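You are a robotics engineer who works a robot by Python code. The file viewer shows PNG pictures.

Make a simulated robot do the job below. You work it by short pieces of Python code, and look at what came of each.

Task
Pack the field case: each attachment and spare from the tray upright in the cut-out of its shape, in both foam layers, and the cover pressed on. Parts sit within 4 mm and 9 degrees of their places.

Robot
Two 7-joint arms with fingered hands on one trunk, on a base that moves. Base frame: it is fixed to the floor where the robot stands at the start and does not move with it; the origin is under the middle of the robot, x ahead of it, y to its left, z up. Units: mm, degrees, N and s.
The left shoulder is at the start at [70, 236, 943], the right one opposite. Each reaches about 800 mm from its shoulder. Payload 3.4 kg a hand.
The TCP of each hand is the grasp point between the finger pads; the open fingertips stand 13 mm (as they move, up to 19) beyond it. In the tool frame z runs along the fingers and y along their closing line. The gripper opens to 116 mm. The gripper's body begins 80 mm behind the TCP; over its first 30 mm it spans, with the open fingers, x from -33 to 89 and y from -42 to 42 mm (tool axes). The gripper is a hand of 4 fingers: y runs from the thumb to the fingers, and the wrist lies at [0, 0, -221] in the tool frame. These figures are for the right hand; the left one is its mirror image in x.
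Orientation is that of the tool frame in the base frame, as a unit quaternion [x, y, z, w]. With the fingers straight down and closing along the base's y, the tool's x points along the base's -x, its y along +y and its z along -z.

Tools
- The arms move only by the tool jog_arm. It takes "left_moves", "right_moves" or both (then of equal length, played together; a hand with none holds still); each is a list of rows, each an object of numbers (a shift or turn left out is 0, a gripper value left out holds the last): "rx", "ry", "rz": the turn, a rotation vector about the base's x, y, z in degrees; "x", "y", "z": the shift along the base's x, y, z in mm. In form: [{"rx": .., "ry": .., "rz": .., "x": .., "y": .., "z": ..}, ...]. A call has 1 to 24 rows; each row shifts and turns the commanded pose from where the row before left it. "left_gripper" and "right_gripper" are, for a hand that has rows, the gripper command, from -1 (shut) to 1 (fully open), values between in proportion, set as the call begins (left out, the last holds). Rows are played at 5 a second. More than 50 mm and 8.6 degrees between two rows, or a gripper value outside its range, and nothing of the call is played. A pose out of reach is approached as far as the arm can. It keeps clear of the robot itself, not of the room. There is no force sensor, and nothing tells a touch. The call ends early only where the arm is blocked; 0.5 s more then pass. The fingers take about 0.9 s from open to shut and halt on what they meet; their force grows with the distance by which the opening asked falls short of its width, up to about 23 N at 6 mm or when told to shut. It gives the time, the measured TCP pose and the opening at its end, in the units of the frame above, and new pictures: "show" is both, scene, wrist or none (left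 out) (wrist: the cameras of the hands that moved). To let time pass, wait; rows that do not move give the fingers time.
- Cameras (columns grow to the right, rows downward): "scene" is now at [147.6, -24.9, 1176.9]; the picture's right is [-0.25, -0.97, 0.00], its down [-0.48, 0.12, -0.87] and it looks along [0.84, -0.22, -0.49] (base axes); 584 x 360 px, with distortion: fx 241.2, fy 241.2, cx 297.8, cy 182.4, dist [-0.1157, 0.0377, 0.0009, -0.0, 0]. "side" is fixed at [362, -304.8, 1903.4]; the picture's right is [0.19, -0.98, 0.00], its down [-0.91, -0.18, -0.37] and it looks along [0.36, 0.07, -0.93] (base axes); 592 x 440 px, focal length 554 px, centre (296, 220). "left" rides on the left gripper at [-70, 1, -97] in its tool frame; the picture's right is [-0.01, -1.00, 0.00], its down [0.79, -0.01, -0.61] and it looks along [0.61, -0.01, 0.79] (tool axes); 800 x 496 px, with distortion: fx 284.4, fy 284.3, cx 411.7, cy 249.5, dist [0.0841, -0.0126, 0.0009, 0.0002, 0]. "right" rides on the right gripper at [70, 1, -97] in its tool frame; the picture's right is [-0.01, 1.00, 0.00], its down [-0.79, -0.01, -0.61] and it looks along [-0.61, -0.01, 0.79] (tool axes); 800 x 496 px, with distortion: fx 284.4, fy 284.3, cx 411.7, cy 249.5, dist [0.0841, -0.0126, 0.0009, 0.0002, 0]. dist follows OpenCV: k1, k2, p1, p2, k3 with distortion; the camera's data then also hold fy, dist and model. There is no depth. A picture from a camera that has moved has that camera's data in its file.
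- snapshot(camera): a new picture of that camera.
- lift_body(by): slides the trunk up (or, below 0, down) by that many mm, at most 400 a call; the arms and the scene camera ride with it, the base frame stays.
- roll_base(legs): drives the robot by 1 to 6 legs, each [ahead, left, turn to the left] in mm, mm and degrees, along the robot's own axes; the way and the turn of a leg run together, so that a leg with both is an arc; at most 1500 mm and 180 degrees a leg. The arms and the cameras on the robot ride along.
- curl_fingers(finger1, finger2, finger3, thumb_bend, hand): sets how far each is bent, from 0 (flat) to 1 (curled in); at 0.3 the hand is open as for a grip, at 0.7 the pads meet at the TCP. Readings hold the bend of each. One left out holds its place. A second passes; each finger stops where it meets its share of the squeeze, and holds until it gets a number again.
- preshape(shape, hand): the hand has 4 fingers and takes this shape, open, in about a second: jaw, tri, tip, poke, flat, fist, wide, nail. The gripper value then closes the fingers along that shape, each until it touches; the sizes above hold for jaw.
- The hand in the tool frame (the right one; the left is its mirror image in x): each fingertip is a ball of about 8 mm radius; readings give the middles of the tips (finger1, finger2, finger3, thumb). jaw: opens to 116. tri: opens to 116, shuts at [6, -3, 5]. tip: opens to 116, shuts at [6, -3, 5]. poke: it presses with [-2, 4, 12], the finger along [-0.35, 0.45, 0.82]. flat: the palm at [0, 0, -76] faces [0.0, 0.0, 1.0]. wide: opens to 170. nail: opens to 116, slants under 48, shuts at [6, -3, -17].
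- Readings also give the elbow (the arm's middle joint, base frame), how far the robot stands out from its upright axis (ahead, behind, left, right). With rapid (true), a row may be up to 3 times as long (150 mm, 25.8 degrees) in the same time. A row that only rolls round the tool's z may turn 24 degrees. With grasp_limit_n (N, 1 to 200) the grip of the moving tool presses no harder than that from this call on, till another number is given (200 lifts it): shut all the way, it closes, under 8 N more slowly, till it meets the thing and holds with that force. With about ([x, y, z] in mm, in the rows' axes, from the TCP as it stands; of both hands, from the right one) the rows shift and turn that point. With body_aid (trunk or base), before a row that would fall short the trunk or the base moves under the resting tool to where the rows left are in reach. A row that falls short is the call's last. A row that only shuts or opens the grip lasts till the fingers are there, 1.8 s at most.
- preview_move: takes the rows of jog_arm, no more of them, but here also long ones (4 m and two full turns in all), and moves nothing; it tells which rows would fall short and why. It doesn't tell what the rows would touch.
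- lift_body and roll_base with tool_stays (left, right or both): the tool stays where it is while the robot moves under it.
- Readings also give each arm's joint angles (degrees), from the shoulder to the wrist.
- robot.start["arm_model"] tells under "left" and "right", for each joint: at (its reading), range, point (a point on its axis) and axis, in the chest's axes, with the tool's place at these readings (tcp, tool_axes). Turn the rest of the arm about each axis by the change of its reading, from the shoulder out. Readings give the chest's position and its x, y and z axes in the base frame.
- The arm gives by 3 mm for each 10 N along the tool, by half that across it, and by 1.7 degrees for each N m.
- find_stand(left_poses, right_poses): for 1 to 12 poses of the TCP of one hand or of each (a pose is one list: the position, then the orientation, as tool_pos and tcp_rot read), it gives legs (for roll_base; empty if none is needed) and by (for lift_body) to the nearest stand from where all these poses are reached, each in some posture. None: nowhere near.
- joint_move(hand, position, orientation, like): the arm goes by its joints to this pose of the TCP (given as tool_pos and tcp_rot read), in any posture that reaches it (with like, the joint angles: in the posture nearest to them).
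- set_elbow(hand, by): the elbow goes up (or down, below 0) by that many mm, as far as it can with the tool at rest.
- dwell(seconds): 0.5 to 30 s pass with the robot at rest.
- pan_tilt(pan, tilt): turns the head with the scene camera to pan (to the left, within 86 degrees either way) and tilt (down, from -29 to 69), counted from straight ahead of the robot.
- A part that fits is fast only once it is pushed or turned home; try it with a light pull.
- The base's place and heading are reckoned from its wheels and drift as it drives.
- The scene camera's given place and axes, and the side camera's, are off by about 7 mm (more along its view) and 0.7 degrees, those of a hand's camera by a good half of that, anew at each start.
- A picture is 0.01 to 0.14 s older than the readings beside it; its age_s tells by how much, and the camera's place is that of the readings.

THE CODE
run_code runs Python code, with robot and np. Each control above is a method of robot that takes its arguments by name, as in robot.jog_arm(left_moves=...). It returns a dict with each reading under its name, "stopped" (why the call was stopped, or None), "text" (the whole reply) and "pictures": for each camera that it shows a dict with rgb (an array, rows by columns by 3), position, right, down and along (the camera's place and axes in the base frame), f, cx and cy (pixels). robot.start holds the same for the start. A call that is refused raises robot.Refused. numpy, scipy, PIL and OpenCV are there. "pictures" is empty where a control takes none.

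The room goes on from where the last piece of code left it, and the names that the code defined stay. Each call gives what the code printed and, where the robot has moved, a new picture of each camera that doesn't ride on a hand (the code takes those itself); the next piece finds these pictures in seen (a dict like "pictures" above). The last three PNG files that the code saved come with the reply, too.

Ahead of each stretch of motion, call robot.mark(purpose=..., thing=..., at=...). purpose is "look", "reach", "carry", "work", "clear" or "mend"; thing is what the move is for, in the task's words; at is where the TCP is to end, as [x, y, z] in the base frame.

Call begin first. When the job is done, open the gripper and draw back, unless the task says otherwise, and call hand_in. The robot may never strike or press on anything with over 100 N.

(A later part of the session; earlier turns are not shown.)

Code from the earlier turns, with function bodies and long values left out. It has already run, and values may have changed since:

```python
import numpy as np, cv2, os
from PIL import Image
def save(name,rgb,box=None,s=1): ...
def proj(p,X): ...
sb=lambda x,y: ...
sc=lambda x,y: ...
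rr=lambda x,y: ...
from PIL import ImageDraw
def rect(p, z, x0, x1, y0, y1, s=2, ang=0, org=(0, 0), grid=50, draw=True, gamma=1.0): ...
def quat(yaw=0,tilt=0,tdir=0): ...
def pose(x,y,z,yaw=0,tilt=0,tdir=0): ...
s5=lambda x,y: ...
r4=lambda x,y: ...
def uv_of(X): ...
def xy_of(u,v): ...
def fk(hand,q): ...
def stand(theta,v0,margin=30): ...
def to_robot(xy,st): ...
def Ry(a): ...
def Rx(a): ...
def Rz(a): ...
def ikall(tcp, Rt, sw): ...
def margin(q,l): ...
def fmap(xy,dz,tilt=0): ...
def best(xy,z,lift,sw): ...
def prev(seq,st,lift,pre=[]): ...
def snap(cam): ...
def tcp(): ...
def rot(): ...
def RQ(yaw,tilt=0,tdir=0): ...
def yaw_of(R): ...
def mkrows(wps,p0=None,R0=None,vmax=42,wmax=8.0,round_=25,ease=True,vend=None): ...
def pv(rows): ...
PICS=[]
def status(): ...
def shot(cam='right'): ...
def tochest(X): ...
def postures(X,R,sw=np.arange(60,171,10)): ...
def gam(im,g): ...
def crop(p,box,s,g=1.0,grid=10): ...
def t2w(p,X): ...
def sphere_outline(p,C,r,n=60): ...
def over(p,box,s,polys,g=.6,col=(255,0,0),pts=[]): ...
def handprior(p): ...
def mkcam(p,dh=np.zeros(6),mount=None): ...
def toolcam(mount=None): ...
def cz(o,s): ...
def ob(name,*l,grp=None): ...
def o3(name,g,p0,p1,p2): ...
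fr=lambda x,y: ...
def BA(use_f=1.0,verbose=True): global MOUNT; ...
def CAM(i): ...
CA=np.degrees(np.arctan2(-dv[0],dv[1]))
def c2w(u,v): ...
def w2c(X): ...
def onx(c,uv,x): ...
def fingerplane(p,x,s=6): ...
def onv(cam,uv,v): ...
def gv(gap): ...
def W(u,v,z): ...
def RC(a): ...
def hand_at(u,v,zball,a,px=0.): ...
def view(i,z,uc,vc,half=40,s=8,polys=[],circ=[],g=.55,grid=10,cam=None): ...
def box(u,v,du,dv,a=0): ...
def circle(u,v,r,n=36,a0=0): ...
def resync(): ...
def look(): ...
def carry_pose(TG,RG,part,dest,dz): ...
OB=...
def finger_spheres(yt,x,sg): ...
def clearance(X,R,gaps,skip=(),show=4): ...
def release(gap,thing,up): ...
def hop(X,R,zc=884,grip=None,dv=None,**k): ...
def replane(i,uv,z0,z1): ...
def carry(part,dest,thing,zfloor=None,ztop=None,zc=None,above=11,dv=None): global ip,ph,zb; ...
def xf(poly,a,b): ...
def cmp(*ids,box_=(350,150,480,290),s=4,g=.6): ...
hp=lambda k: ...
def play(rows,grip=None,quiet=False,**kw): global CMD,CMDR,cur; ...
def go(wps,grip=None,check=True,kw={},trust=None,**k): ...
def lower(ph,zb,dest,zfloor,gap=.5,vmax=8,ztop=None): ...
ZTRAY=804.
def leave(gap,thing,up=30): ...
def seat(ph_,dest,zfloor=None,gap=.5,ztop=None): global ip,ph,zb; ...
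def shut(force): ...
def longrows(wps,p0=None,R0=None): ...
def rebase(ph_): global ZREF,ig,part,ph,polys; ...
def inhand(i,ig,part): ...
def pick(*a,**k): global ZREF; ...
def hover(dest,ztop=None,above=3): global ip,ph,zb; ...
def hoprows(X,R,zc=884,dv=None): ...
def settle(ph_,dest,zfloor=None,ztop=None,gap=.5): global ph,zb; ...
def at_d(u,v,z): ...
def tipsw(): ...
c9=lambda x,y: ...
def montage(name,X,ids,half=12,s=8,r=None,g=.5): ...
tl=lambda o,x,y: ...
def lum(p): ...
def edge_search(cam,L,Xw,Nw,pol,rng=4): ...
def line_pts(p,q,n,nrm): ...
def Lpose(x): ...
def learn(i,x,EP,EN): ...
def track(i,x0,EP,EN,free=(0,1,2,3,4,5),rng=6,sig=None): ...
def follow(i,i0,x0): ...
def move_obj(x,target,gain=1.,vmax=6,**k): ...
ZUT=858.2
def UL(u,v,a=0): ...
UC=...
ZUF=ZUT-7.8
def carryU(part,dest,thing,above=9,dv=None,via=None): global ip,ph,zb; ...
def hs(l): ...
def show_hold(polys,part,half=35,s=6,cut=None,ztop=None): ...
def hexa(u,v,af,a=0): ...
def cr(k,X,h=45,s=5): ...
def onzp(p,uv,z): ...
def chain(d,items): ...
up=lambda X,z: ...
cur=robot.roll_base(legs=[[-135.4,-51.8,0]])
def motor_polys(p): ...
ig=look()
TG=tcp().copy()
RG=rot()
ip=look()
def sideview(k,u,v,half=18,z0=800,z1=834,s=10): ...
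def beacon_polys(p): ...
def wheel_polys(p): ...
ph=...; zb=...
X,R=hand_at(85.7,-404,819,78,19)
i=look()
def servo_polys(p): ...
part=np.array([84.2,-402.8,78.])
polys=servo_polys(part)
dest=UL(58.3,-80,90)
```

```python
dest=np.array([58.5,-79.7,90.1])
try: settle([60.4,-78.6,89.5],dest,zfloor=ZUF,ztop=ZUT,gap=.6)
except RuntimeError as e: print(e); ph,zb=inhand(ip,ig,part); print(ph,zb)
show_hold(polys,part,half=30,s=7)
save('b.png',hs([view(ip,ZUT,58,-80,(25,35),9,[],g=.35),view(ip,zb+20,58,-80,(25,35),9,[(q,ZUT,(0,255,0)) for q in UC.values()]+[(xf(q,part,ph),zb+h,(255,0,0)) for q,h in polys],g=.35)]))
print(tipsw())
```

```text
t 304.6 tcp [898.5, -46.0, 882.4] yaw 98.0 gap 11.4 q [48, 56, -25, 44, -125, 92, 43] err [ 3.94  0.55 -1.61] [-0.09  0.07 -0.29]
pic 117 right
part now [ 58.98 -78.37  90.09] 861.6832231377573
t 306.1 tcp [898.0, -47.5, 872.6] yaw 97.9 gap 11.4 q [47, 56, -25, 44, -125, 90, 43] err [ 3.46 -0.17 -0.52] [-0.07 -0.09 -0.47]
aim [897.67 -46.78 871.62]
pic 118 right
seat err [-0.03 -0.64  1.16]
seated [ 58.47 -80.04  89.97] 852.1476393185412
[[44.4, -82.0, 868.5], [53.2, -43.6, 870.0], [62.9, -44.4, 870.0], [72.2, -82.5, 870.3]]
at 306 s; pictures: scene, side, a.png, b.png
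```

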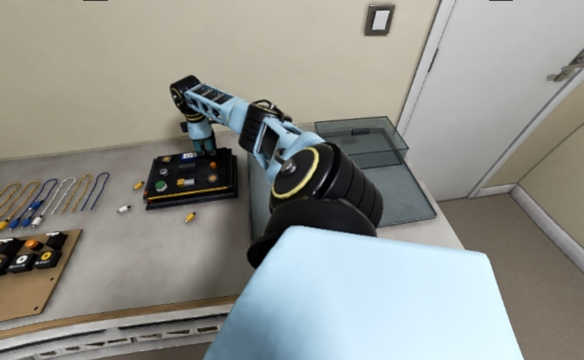

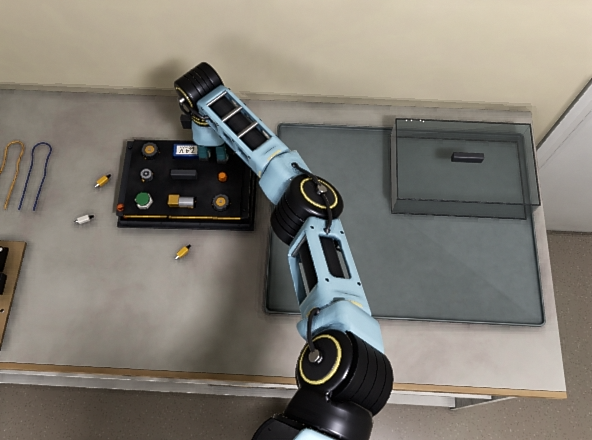

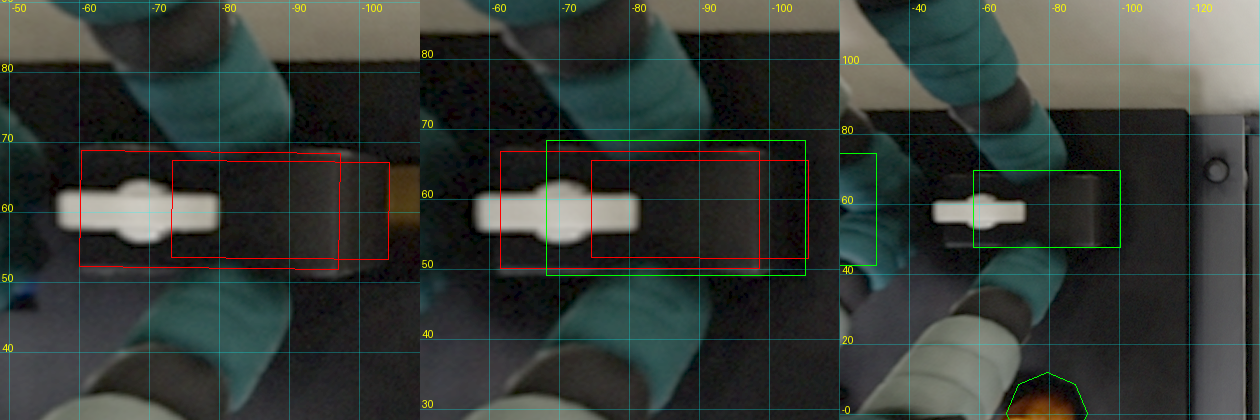

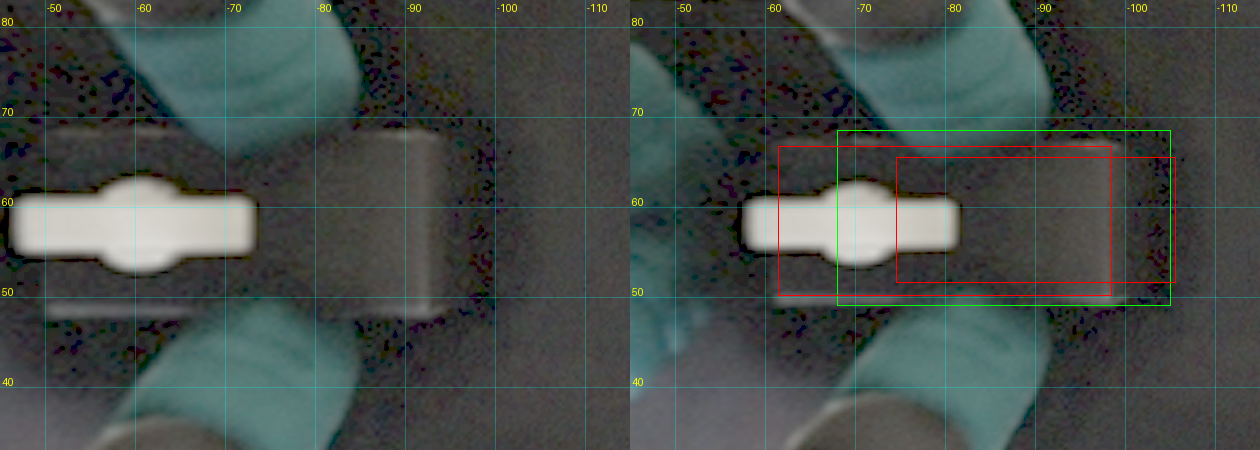

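```python
i=leave(27,'servo',up=34)
OB.pop('servo'); OB['ser1']=(box(58.5,-79.7,18,37,0),876)
save('a.png',hs([view(i,ZUF+20,dest[0],dest[1],30,8,[(q,ZUF+h,(255,0,0)) for q,h in servo_polys(dest)[:1]]+[(q,ZUT,(0,255,0)) for q in UC.values()],g=.4)]))
save('b.png',gam(PICS[i]['rgb'],.6))
s=robot.snapshot('side'); s=s['pictures']['side'] if 'pictures' in s else s
save('c.png',crop(s,(100,120,280,240),6,g=.6))
```

```text
t 307.3 tcp [897.9, -47.7, 872.7] yaw 97.9 gap 26.8 q [47, 56, -25, 44, -125, 90, 43] err [ 3.36 -0.37 -0.42] [-0.07 -0.09 -0.47]
t 308.1 tcp [895.4, -47.4, 907.9] yaw 97.9 gap 27.2 q [48, 58, -25, 48, -124, 95, 45] err [ 0.57 -0.52  0.65] [ 0.09 -0.07 -0.47]
pic 119 right
Traceback (most recent call last):
  File "code145", line 5, in <module>
    s=robot.snapshot('side'); s=s['pictures']['side'] if 'pictures' in s else s
TypeError: Robot.__getattr__.<locals>.call() takes 0 positional arguments but 1 was given
at 308 s; pictures: scene, side, a.png, b.png
```

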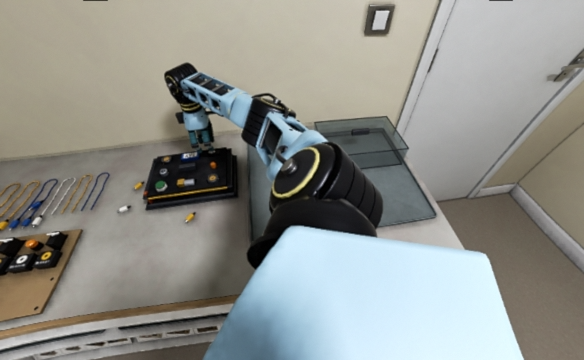

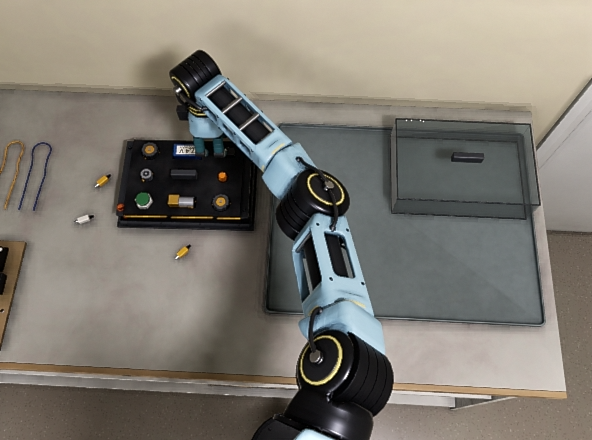

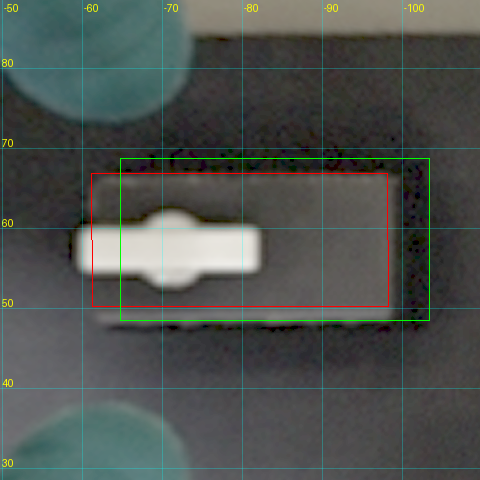

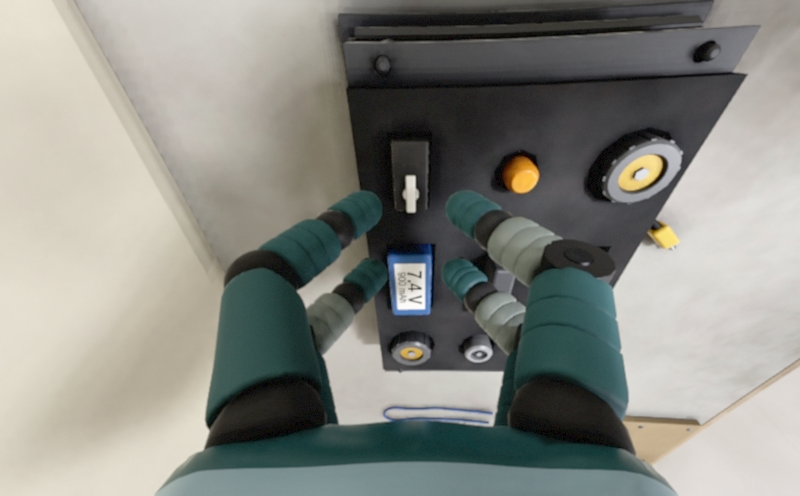

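```python
for k in range(4,len(PICS)):
    c=CAM(k); uv=w2c(c['position'])
    print(k,np.round(uv).astype(int),round(c['position'][2]),round(yaw_of(c['rot'])-CA)%360,end=' | ')
```

```text
4 [-210 -379] 987 1 | 5 [-165 -457] 957 89 | 6 [-164 -457] 931 90 | 7 [ -58 -159] 951 90 | 8 [ -58 -159] 939 90 | 9 [-144 -296] 965 190 | 10 [-156 -288] 931 193 | 11 [ 9 81] 954 180 | 12 [ 6 83] 940 180 | 13 [ 4 82] 971 180 | 14 [ -80 -282] 958 180 | 15 [ -82 -281] 925 180 | 16 [ 78 -79] 951 180 | 17 [ 78 -79] 936 180 | 18 [ 78 -78] 965 180 | 19 [-160 -165] 959 270 | 20 [-159 -165] 927 269 | 21 [  1 142] 950 270 | 22 [-161 -166] 958 269 | 23 [-160 -167] 928 268 | 24 [ -2 141] 954 270 | 25 [  0 139] 936 270 | 26 [  2 139] 962 270 | 27 [  27 -381] 959 145 | 28 [  26 -381] 928 145 | 29 [ 3 77] 955 270 | 30 [ 1 77] 944 266 | 31 [ 2 77] 938 266 | 32 [ 2 75] 968 266 | 33 [  52 -221] 957 196 | 34 [  52 -219] 928 196 | 35 [60 81] 951 270 | 36 [58 79] 937 270 | 37 [56 79] 968 270 | 38 [   3 -227] 961 180 | 39 [   6 -228] 930 180 | 40 [156 -77] 956 180 | 41 [154 -80] 949 180 | 42 [154 -80] 938 180 | 43 [153 -81] 965 181 | 44 [  88 -311] 958 90 | 45 [  89 -311] 926 90 | 46 [56  0] 951 90 | 47 [59  2] 946 90 | 48 [58  1] 935 90 | 49 [58  2] 966 90 | 50 [  16 -485] 949 80 | 51 [   8 -481] 937 88 | 52 [  12 -480] 930 88 | 53 [  41 -476] 956 84 | 54 [  20 -476] 938 83 | 55 [  56 -452] 958 72 | 56 [  23 -475] 931 82 | 57 [  23 -475] 931 82 | 58 [ 3 10] 956 180 | 59 [ 5 12] 948 180 | 60 [ 2 13] 939 181 | 61 [ 2 13] 984 181 | 62 [-173 -658] 982 89 | 63 [-175 -657] 938 89 | 64 [-175 -659] 1003 89 | 65 [  0 -80] 999 90 | 66 [  3 -80] 990 91 | 67 [  3 -81] 984 91 | 68 [  3 -80] 978 91 | 69 [  2 -80] 976 91 | 70 [  3 -77] 1026 90 | 71 [ -91 -383] 957 89 | 72 [ -92 -384] 928 89 | 73 [ 60 -77] 991 90 | 74 [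 57 -79] 987 90 | 75 [ 58 -81] 975 90 | 76 [ 59 -79] 1007 90 | 77 [  26 -411] 959 90 | 78 [  30 -409] 927 90 | 79 [59 22] 988 90 | 80 [58 21] 975 90 | 81 [57 20] 1006 90 | 82 [-210 -474] 960 90 | 83 [-207 -471] 924 90 | 84 [-1 19] 985 90 | 85 [-1 21] 980 90 | 86 [-1 22] 975 90 | 87 [-2 19] 1002 90 | 88 [ -96 -443] 957 90 | 89 [ -96 -440] 926 90 | 90 [-58  21] 988 90 | 91 [-59  21] 977 90 | 92 [-59  21] 975 90 | 93 [-56  20] 1004 90 | 94 [ -57 -126] 1002 90 | 95 [-135 -210] 960 174 | 96 [-139 -206] 933 173 | 97 [-171 -203] 928 173 | 98 [-170 -200] 927 174 | 99 [-58 -46] 991 90 | 100 [-59 -47] 976 90 | 101 [-59 -45] 975 90 | 102 [-58 -48] 1004 90 | 103 [-129 -266] 957 90 | 104 [-128 -264] 928 90 | 105 [   2 -140] 991 90 | 106 [   0 -141] 985 90 | 107 [  -1 -139] 975 90 | 108 [  -2 -140] 1007 90 | 109 [ 106 -371] 959 90 | 110 [ 107 -374] 927 90 | 111 [ -56 -140] 990 89 | 112 [ -56 -141] 975 90 | 113 [ -56 -139] 1005 89 | 114 [  75 -463] 959 78 | 115 [  71 -464] 927 78 | 116 [  60 -141] 989 90 | 117 [  60 -140] 985 90 | 118 [  59 -142] 975 90 | 119 [  56 -142] 1011 90 |
at 308 s; pictures: none, as the robot has not moved
```

```python
def overlay(k,polys,bx,s=4,g=.45):
    c=CAM(k); I=Image.fromarray(crop(PICS[k],bx,s,g=g,grid=0)); D=ImageDraw.Draw(I)
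    for q,z,col in polys:
        q=np.asarray(q,float)
        for a,b in zip(q,np.roll(q,-1,0)):
            P=np.array([W(*(a+(b-a)*t),z) for t in np.linspace(0,1,41)]); ok=((P-c['position'])@c['along']>.45*np.linalg.norm(P-c['position'],axis=1))
            uv=(proj(c,P)+.5-bx[:2])*s
            for j in range(0,40,2):
                if ok[j] and ok[j+1]: D.line([tuple(uv[j]),tuple(uv[j+1])],fill=col)
    D.text((3,3),str(k),fill=(255,255,0)); return np.array(I)
CP=[(box(0,0,193,290,0),806.9,(255,0,0)),(box(0,0,182,280,0),817,(0,255,0)),(box(0,0,176,270,0),817,(0,255,255))]
save('a.png',overlay(43,CP,np.array([0,0,800,330]),2))
save('b.png',overlay(26,CP,np.array([0,0,800,330]),2))
save('c.png',overlay(7,CP,np.array([0,0,800,330]),2))
```

```text
at 308 s; pictures: a.png, b.png, c.png
```

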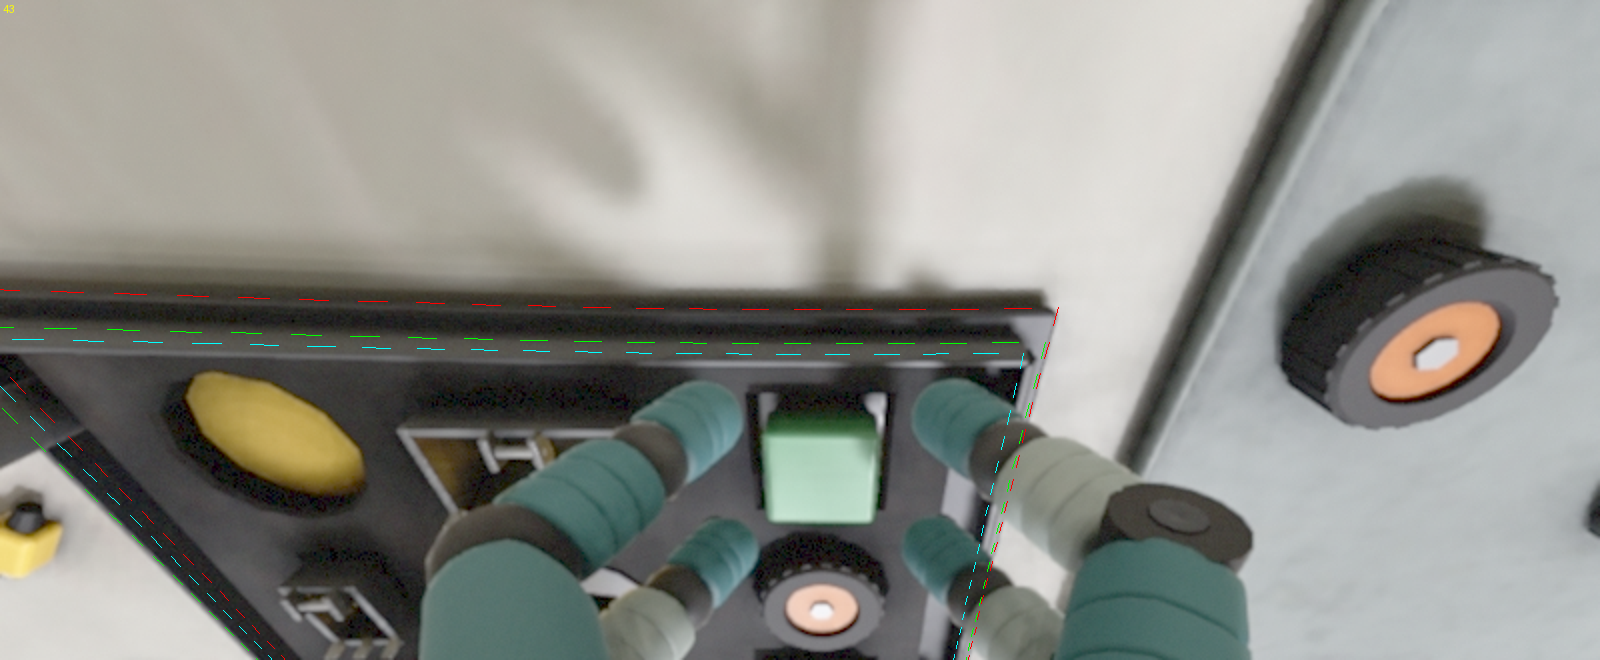

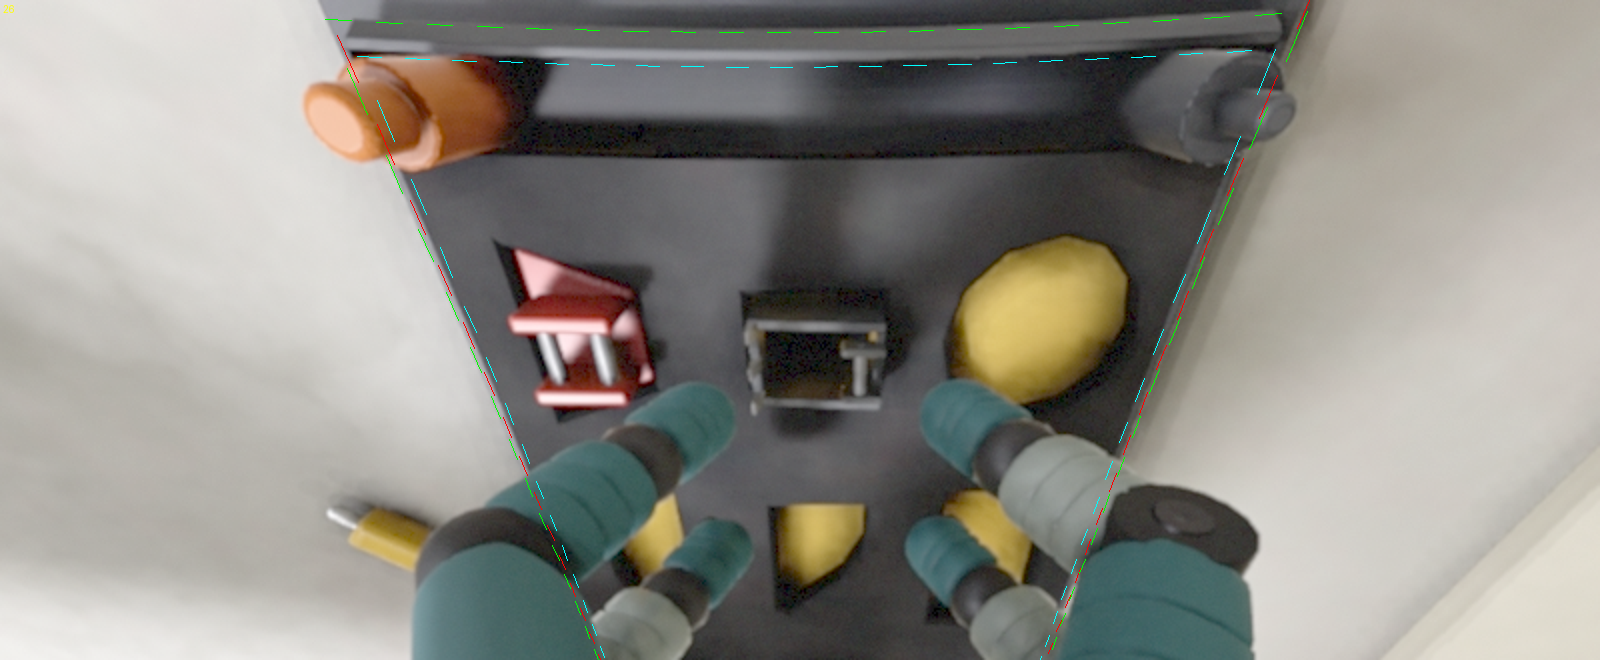

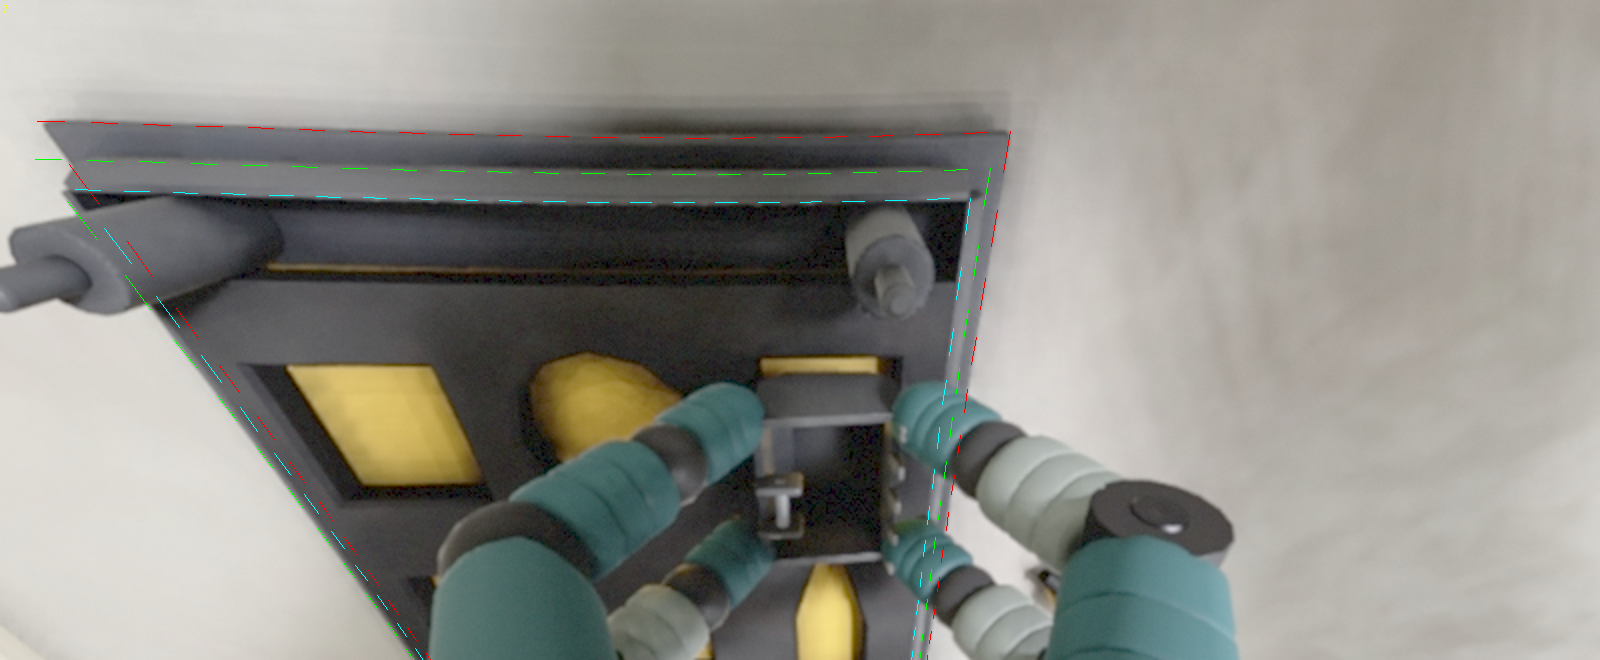

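```python
Xc,Rc=hand_at(46,-583,891,90,0); Xcd,_=hand_at(0,0.8,894,90,0)
print(Xc,Xcd)
w=[(up(tcp(),925),rot()),(up(Xc,935),Rc),(Xc,Rc),(up(Xc,935),Rc),(W(30,-330,992),Rc),(up(Xcd,992),Rc),(Xcd,Rc),(Xcd-[0,0,15],Rc)]
print(pv(longrows(w)))
for X_ in (Xc,up(Xc,990),up(Xcd,992),Xcd):
    P=postures(X_,Rc); print(np.round(P[[0,3,6,9,11]]) if P is not None else None)
c=CAM(114)
print(w2c(np.array([onzp(c,(196,177),879.5),onzp(c,(790,47),879.5),onzp(c,(80,10),879.5)])))
c=CAM(115)
print(w2c(np.array([onzp(c,(75,248),879.5),onzp(c,(790,124),879.5),onzp(c,(5,187),879.5)])))
```

```text
[ 955.43 -564.48  896.  ] [831.32   7.83 899.  ]
every row is in reach
[[  60.  -95.   62.   63.   41.  -64.   72.  -12.]
 [  90.  -75.   58.   74.   41.  -93.   82.  -10.]
 [ 120.  -55.   56.   85.   41. -121.   91.  -13.]
 [ 150.  -35.   56.   96.   41. -150.   98.  -20.]
 [ 170.  -22.   57.  104.   41. -170.  100.  -27.]]
[[  60. -114.   57.   83.   46.  -61.   80.  -11.]
 [  90.  -91.   57.   92.   46.  -90.   91.   -8.]
 [ 120.  -69.   58.  100.   46. -118.  101.  -11.]
 [ 150.  -46.   61.  107.   46. -148.  110.  -19.]
 [ 170.  -29.   63.  111.   46. -169.  112.  -26.]]
[[  60.  121.   58. -143.   59.  -62.   78.   60.]
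 [  90.   92.   65.  -92.   59.  -89.   91.   63.]
 [ 120.   63.   58.  -40.   59. -117.  104.   60.]
 [ 150.   53.   44.   -6.   59. -147.  115.   50.]
 [ 170.   54.   34.   11.   59. -169.  118.   41.]]
[[  60.  102.   58. -131.   55.  -66.   69.   60.]
 [  90.   73.   62.  -79.   55.  -94.   82.   62.]
 [ 120.   50.   54.  -33.   55. -121.   95.   58.]
 [ 150.   44.   40.   -2.   55. -149.  104.   48.]
 [ 170.   45.   31.   15.   55. -170.  107.   40.]]
[[ 142.63 -441.97]
 [  -1.77 -438.69]
 [ 140.27 -477.18]]
[[ 143.74 -442.49]
 [  20.38 -438.54]
 [ 142.78 -455.39]]
at 308 s; pictures: scene, side
```

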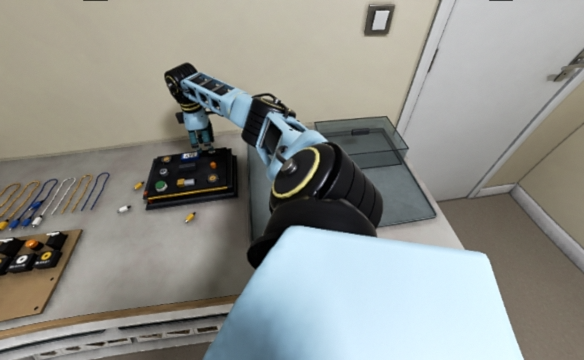

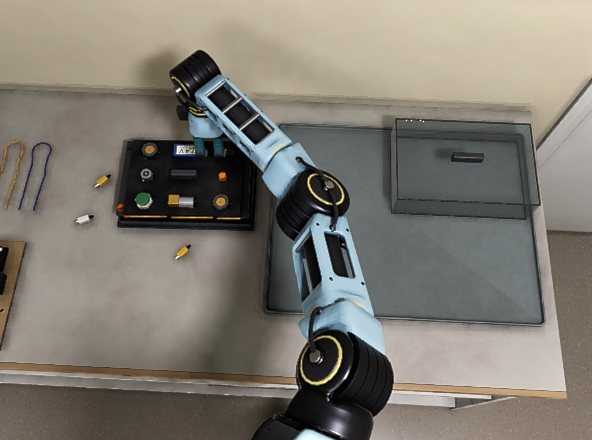

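```python
Xc,Rc=hand_at(43,-583.3,891,88.4,0)
robot.mark(purpose='reach',thing='cover',at=[float(a) for a in Xc])
go([(W(56,-150,930),rot()),(up(Xc,945),Rc),(up(Xc,930),Rc)],grip=gv(28),round_=20)
i=look()
cv=np.array([43,-583.3,-1.6])
save('a.png',hs([view(i,900,cv[0],cv[1],40,7,[(box(cv[0],cv[1],14,50,cv[2]),900,(255,0,0)),(box(cv[0],cv[1],14,50,cv[2]),879.5,(0,255,0))])]))
save('b.png',overlay(i,[(box(cv[0],cv[1],192,288,cv[2]),879.5,(255,0,0)),(box(cv[0],cv[1],192,288,cv[2]),804,(0,255,0))],np.array([0,0,800,496]),2,g=.7))
```

```text
t 311.7 tcp [952.7, -565.9, 930.8] yaw 96.1 gap 27.7 q [48, 116, -116, 47, -26, 65, -19] err [ 2.6  -1.36  0.45] [ 0.16  0.01 -0.05]
pic 120 right
at 312 s; pictures: scene, side, a.png, b.png
```

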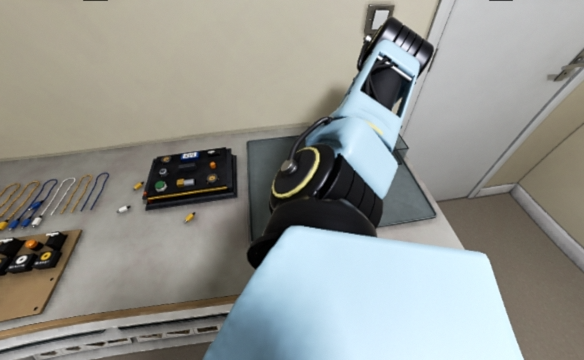

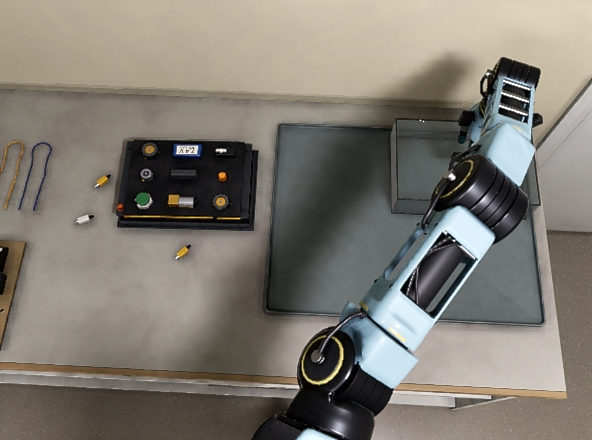

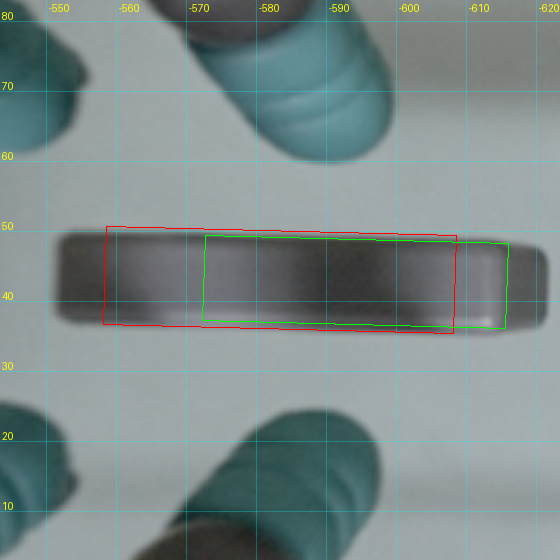

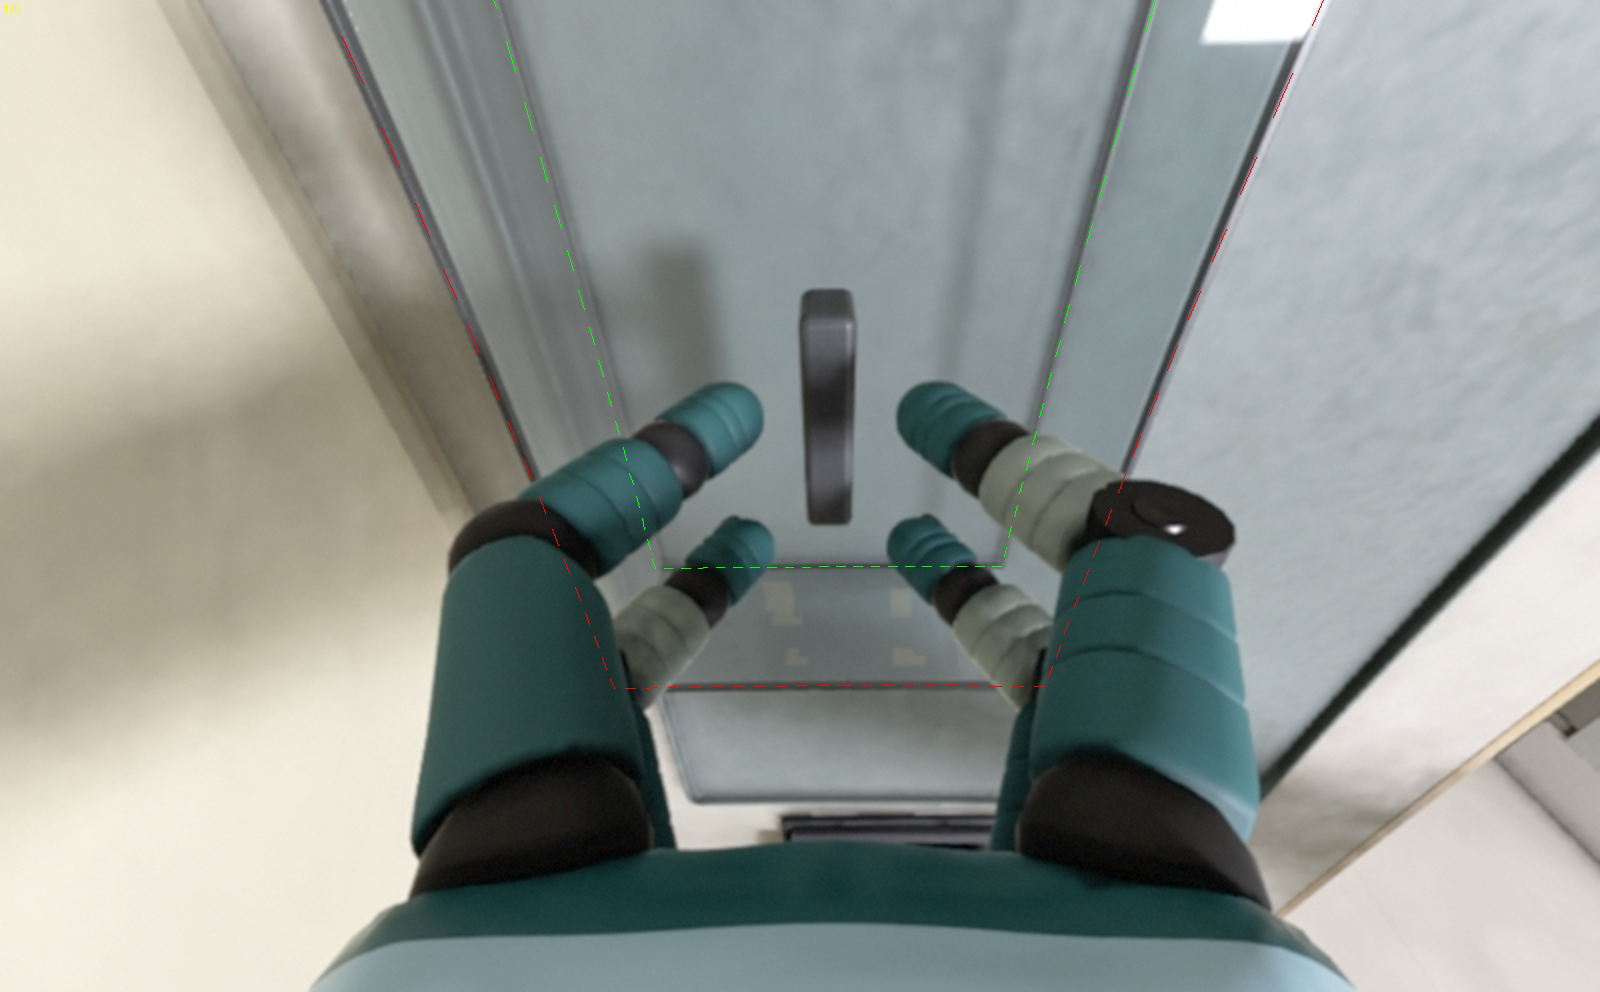

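```python
part=np.array([42.7,-583.3,88.5])
pick(part,890.3,88.5,0,28,force=200,tol=2.2)
print(tipsw(),TG,cur['right_fingertips'])
cv=np.array([42.7,-583.3,-1.5])
save('b.png',overlay(ig,[(box(cv[0],cv[1],194,290,cv[2]),879.5,(255,0,0)),(box(cv[0],cv[1],194,290,cv[2]),804,(0,255,0)),(box(cv[0],cv[1],13,64,cv[2]),900,(255,255,0))],np.array([0,0,800,496]),2,g=.7))
```

```text
t 313.0 tcp [951.7, -564.4, 896.8] yaw 96.2 gap 27.7 q [53, 112, -123, 44, -24, 62, -20] err [ 1.73 -0.28  1.28] [ 0.   -0.   -0.07]
aim [ 952.2  -565.22  895.3 ]
314.4 10.6 [ 12.5  11.9 -11.8 -12.7]
314.7 10.7 [ 12.5  11.9 -11.8 -12.7]
pic 121 right
[[28.9, -601.8, 891.4], [30.5, -563.7, 892.7], [54.2, -563.8, 892.6], [54.1, -601.1, 891.2]] [ 951.32 -564.98  895.9 ] [[19.2, 12.5, 4.5], [-18.9, 11.9, 3.3], [-19.5, -11.8, 3.4], [17.8, -12.7, 4.6]]
at 315 s; pictures: scene, side, b.png
```

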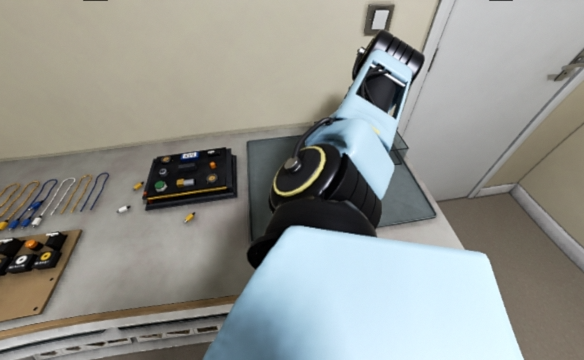

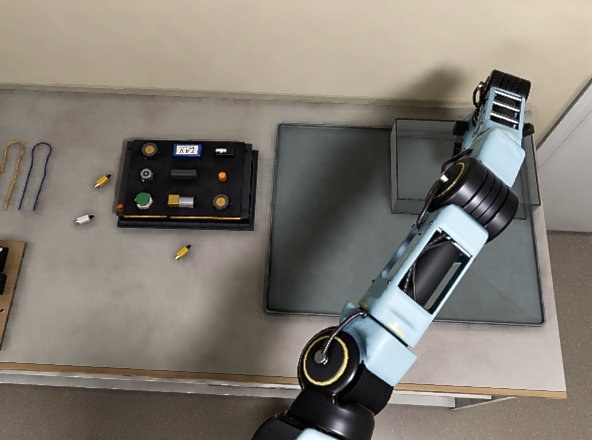

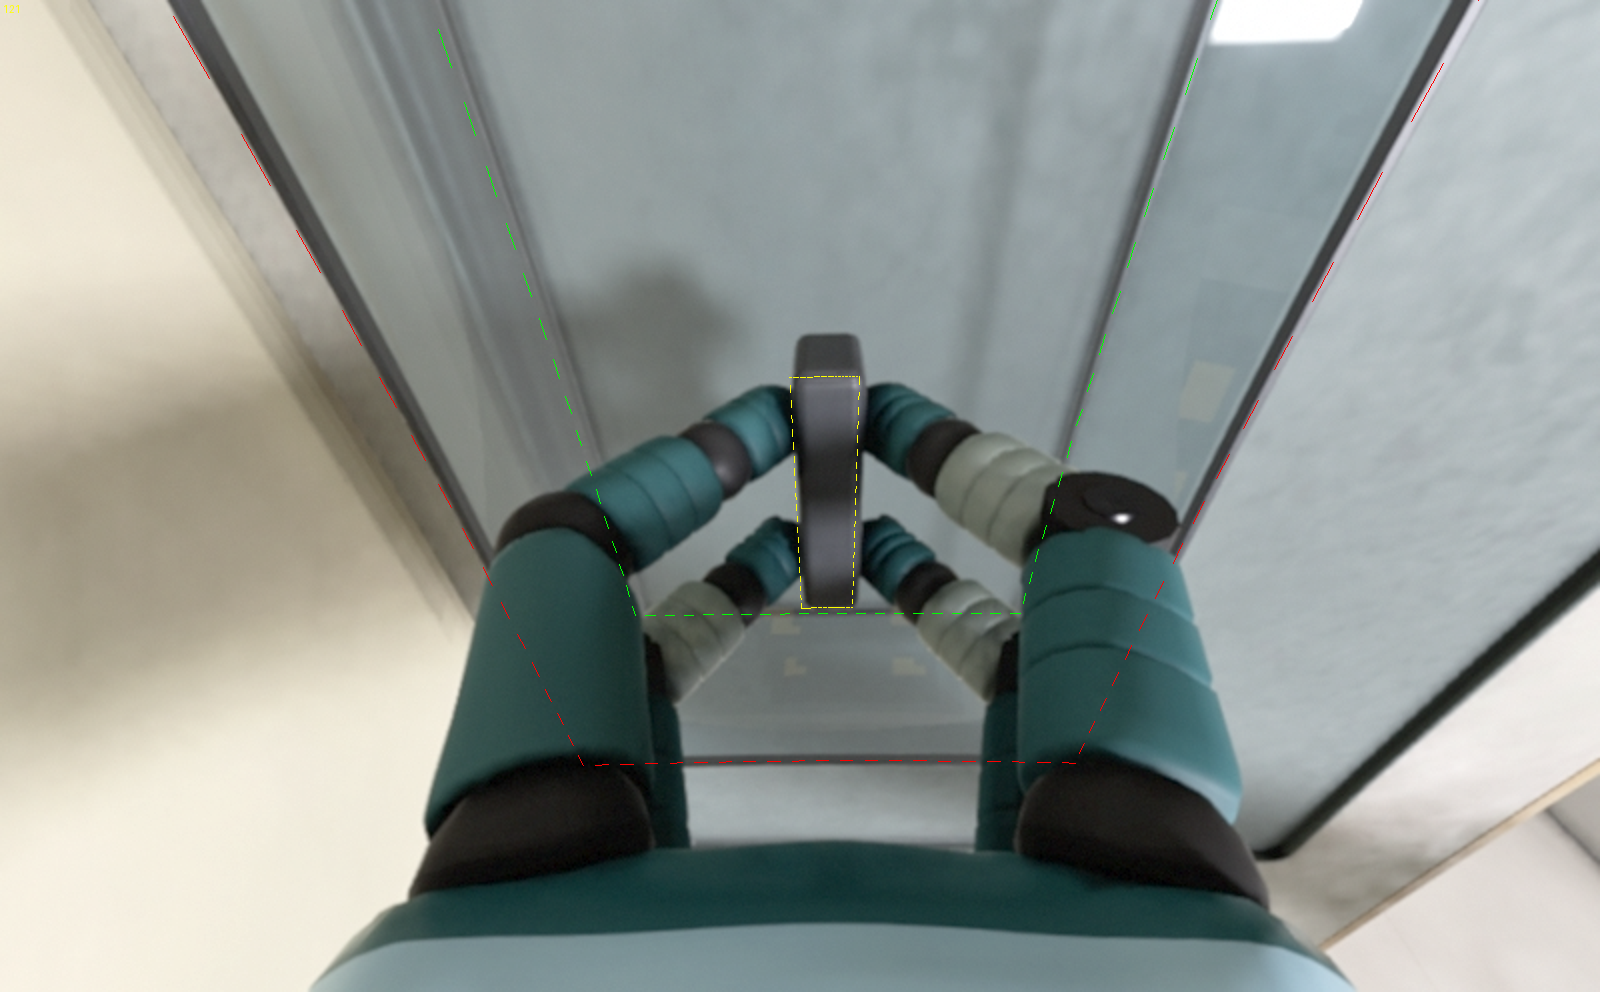

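```python
def cover_edges(hu,hv,H,fw=3.2):
    P=[];N=[]
    for sg in (1,-1):
        for v in np.arange(-70,12,6.):
            P.append([sg*hu,v,H]); N.append([sg,0,0])
            P.append([sg*(hu-fw),v,H-2]); N.append([-sg,0,0])
    for u in np.arange(-45,46,9.):
        P.append([u,hv,H]); N.append([0,1,0])
    return np.array(P,float),np.array(N,float)
x0=np.array([42.7,-583.3,804,0,0,-1.5])
for k in (120,121):
    EP,EN=cover_edges(96,145,75.5)
    Q,g=learn(k,x0,EP,EN)
    for name,m in (('+u out',(EP[:,0]>95)),('-u out',(EP[:,0]<-95)),('+u in',(EP[:,0]>90)&(EP[:,0]<95)),('-u in',(EP[:,0]<-90)&(EP[:,0]>-95))):
        m=m&(g>8); c_=np.polyfit(Q[m,1],Q[m,0],1); print(k,name,m.sum(),'u at v=0: %.2f slope deg %.2f'%(c_[1],np.degrees(c_[0])),'res %.2f'%np.std(Q[m,0]-np.polyval(c_,Q[m,1])))
    m=(EP[:,1]>140)&(g>8); c_=np.polyfit(Q[m,0],Q[m,1],1); print(k,'+v',m.sum(),c_[1],np.degrees(c_[0]))
# base plate of the case, outer edges, from the last pictures over it
xb=np.array([0,0,806.9,0,0,0.])
for k in (7,8,16,17,18,26,37,43,49,105,108,113,119):
    P=[];N=[]
    for sg in (1,-1):
        for v in np.arange(-135,136,10.): P.append([sg*96,v,0]); N.append([sg,0,0])
        for u in np.arange(-85,86,10.): P.append([u,sg*145,0]); N.append([0,sg,0])
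    P=np.array(P,float);N=np.array(N,float); c=CAM(k); Xw=Lpose(xb)[0]+Lpose(xb)[1].apply(P)
    uv=proj(c,Xw); ok=((Xw-c['position'])@c['along']>50)&(uv[:,0]>10)&(uv[:,0]<790)&(uv[:,1]>6)&(uv[:,1]<185)
    cu=w2c(c['position']); dist=(P[:,:2]-cu)@np.eye(2); out=(dist*N[:,:2]).sum(1); ok&=(out>-15)&(out<55)
    if ok.sum()<4: continue
    Q,g=learn(k,xb,P[ok],N[ok]); Nn=N[ok]
    for n in ([1,0],[-1,0],[0,1],[0,-1]):
        m=(Nn[:,:2]==n).all(1)&(g>8)
        if m.sum()>=4: print(k,n,m.sum(),'%.2f'%np.median(Q[m,:2]@np.abs(n)),'%.2f'%np.std(Q[m,:2]@np.abs(n)))
```

```text
120 +u out 14 u at v=0: 97.25 slope deg -0.06 res 0.08
120 -u out 14 u at v=0: -95.79 slope deg -0.25 res 0.07
120 +u in 14 u at v=0: 94.37 slope deg 0.21 res 0.01
120 -u in 14 u at v=0: -94.44 slope deg -0.30 res 0.01
120 +v 11 147.54474589830528 0.12693765377382343
121 +u out 14 u at v=0: 96.60 slope deg -0.05 res 0.03
121 -u out 14 u at v=0: -96.77 slope deg -0.41 res 0.02
121 +u in 14 u at v=0: 93.38 slope deg 0.00 res 0.01
121 -u in 5 u at v=0: -94.34 slope deg -0.40 res 0.00
121 +v 11 148.10184605719977 0.25519230556046174
7 [-1, 0] 5 -96.67 0.09
7 [0, -1] 13 -145.42 0.51
8 [-1, 0] 4 -97.03 0.04
8 [0, -1] 9 -145.56 0.05
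37 [1, 0] 8 97.30 0.86
49 [1, 0] 8 97.19 0.15
105 [0, -1] 10 -145.73 0.03
108 [0, -1] 8 -145.41 0.05
113 [-1, 0] 9 -97.35 0.06
113 [0, -1] 11 -145.29 0.04
119 [1, 0] 9 97.36 0.35
119 [0, -1] 12 -144.06 0.20
at 315 s; pictures: none, as the robot has not moved
```

```python
x0=np.array([42.4,-583.3,804,0,0,-1.3]); icv=ig
EP,EN=cover_edges(95.6,145,77)
# handle edges as well
HP=[];HN=[]
for u in (-3,0,3): HP.append([u,-32,77]); HN.append([0,-1,0]); HP.append([u,32,96.5]); HN.append([0,1,0])
for sg in (1,-1):
    for v in (-31,-29,-2,2): HP.append([sg*6.5,v,93]); HN.append([sg,0,0])
EP=np.vstack([EP,HP]); EN=np.vstack([EN,HN])
EPc,g=learn(icv,x0,EP,EN); m=g>8; EPc=EPc[m]; ENc=EN[m]; print(m.sum(),len(m)); print(np.round(EPc[-14:],1))
def cover_hand(target):
    t,R=Lpose(x0); t2,R2=Lpose(np.array(target,float)); D=R2*R.inv(); return t2+D.apply(TG-t),RQ(yaw_of(RG)+target[5]-x0[5])
CT=np.array([0.2,0.4,806.9,0,0,0.])
Xe,Re=cover_hand([0.2,0.4,868,0,0,0]); print(Xe)
robot.mark(purpose='carry',thing='cover',at=[float(a) for a in Xe-[0,0,58]])
go([(TG+[0,0,50],RG),(W(30,-400,TG[2]+94),Re),(up(Xe,TG[2]+94),Re),(Xe,Re)],vmax=36,round_=20)
ip=look(); xp=follow(ip,icv,x0); print('pred',xp); xc=track(ip,xp,EPc,ENc)
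def cover_polys(x):
    return [(box(x[0],x[1],191.2,290,x[5]),x[2]+77,(255,0,0)),(box(x[0],x[1],191.2,290,x[5]),x[2],(255,128,0)),(box(x[0],x[1],13,64,x[5]),x[2]+96.5,(255,255,0))]
save('b.png',overlay(ip,cover_polys(xc)+[(q,ZUT,(0,255,0)) for q in UC.values()]+[(box(.2,.4,193,290,0),806.9,(0,255,255))],np.array([0,0,800,496]),2,g=.6))
```

```text
81 81
[[ -3.  -32.7  77. ]
 [ -3.   31.1  96.5]
 [  0.  -32.7  77. ]
 [ -0.   31.1  96.5]
 [  3.  -32.6  77. ]
 [  3.   34.1  96.5]
 [  6.2 -31.   93. ]
 [  6.5 -29.   93. ]
 [  6.3  -2.   93. ]
 [  6.4   2.   93. ]
 [ -7.4 -31.   93. ]
 [ -5.3 -29.1  93. ]
 [ -7.6  -1.9  93. ]
 [ -7.7   2.1  93. ]]
[830.98   7.73 959.9 ]
t 319.5 tcp [833.1, 7.5, 959.0] yaw 97.1 gap 10.9 q [-54, 134, 8, 60, -35, 64, 52] err [ 4.31 -0.86 -0.94] [ 0.23  0.26 -0.45]
pic 122 right
pred [  1.26   0.11 867.34   0.06   0.24  -0.43]
track [  1.72   0.63 868.15   0.63  -0.07  -0.24] +- [0.07 0.08 0.06 0.05 0.06 0.07] rms 1.16 81
at 319 s; pictures: scene, side, b.png
```

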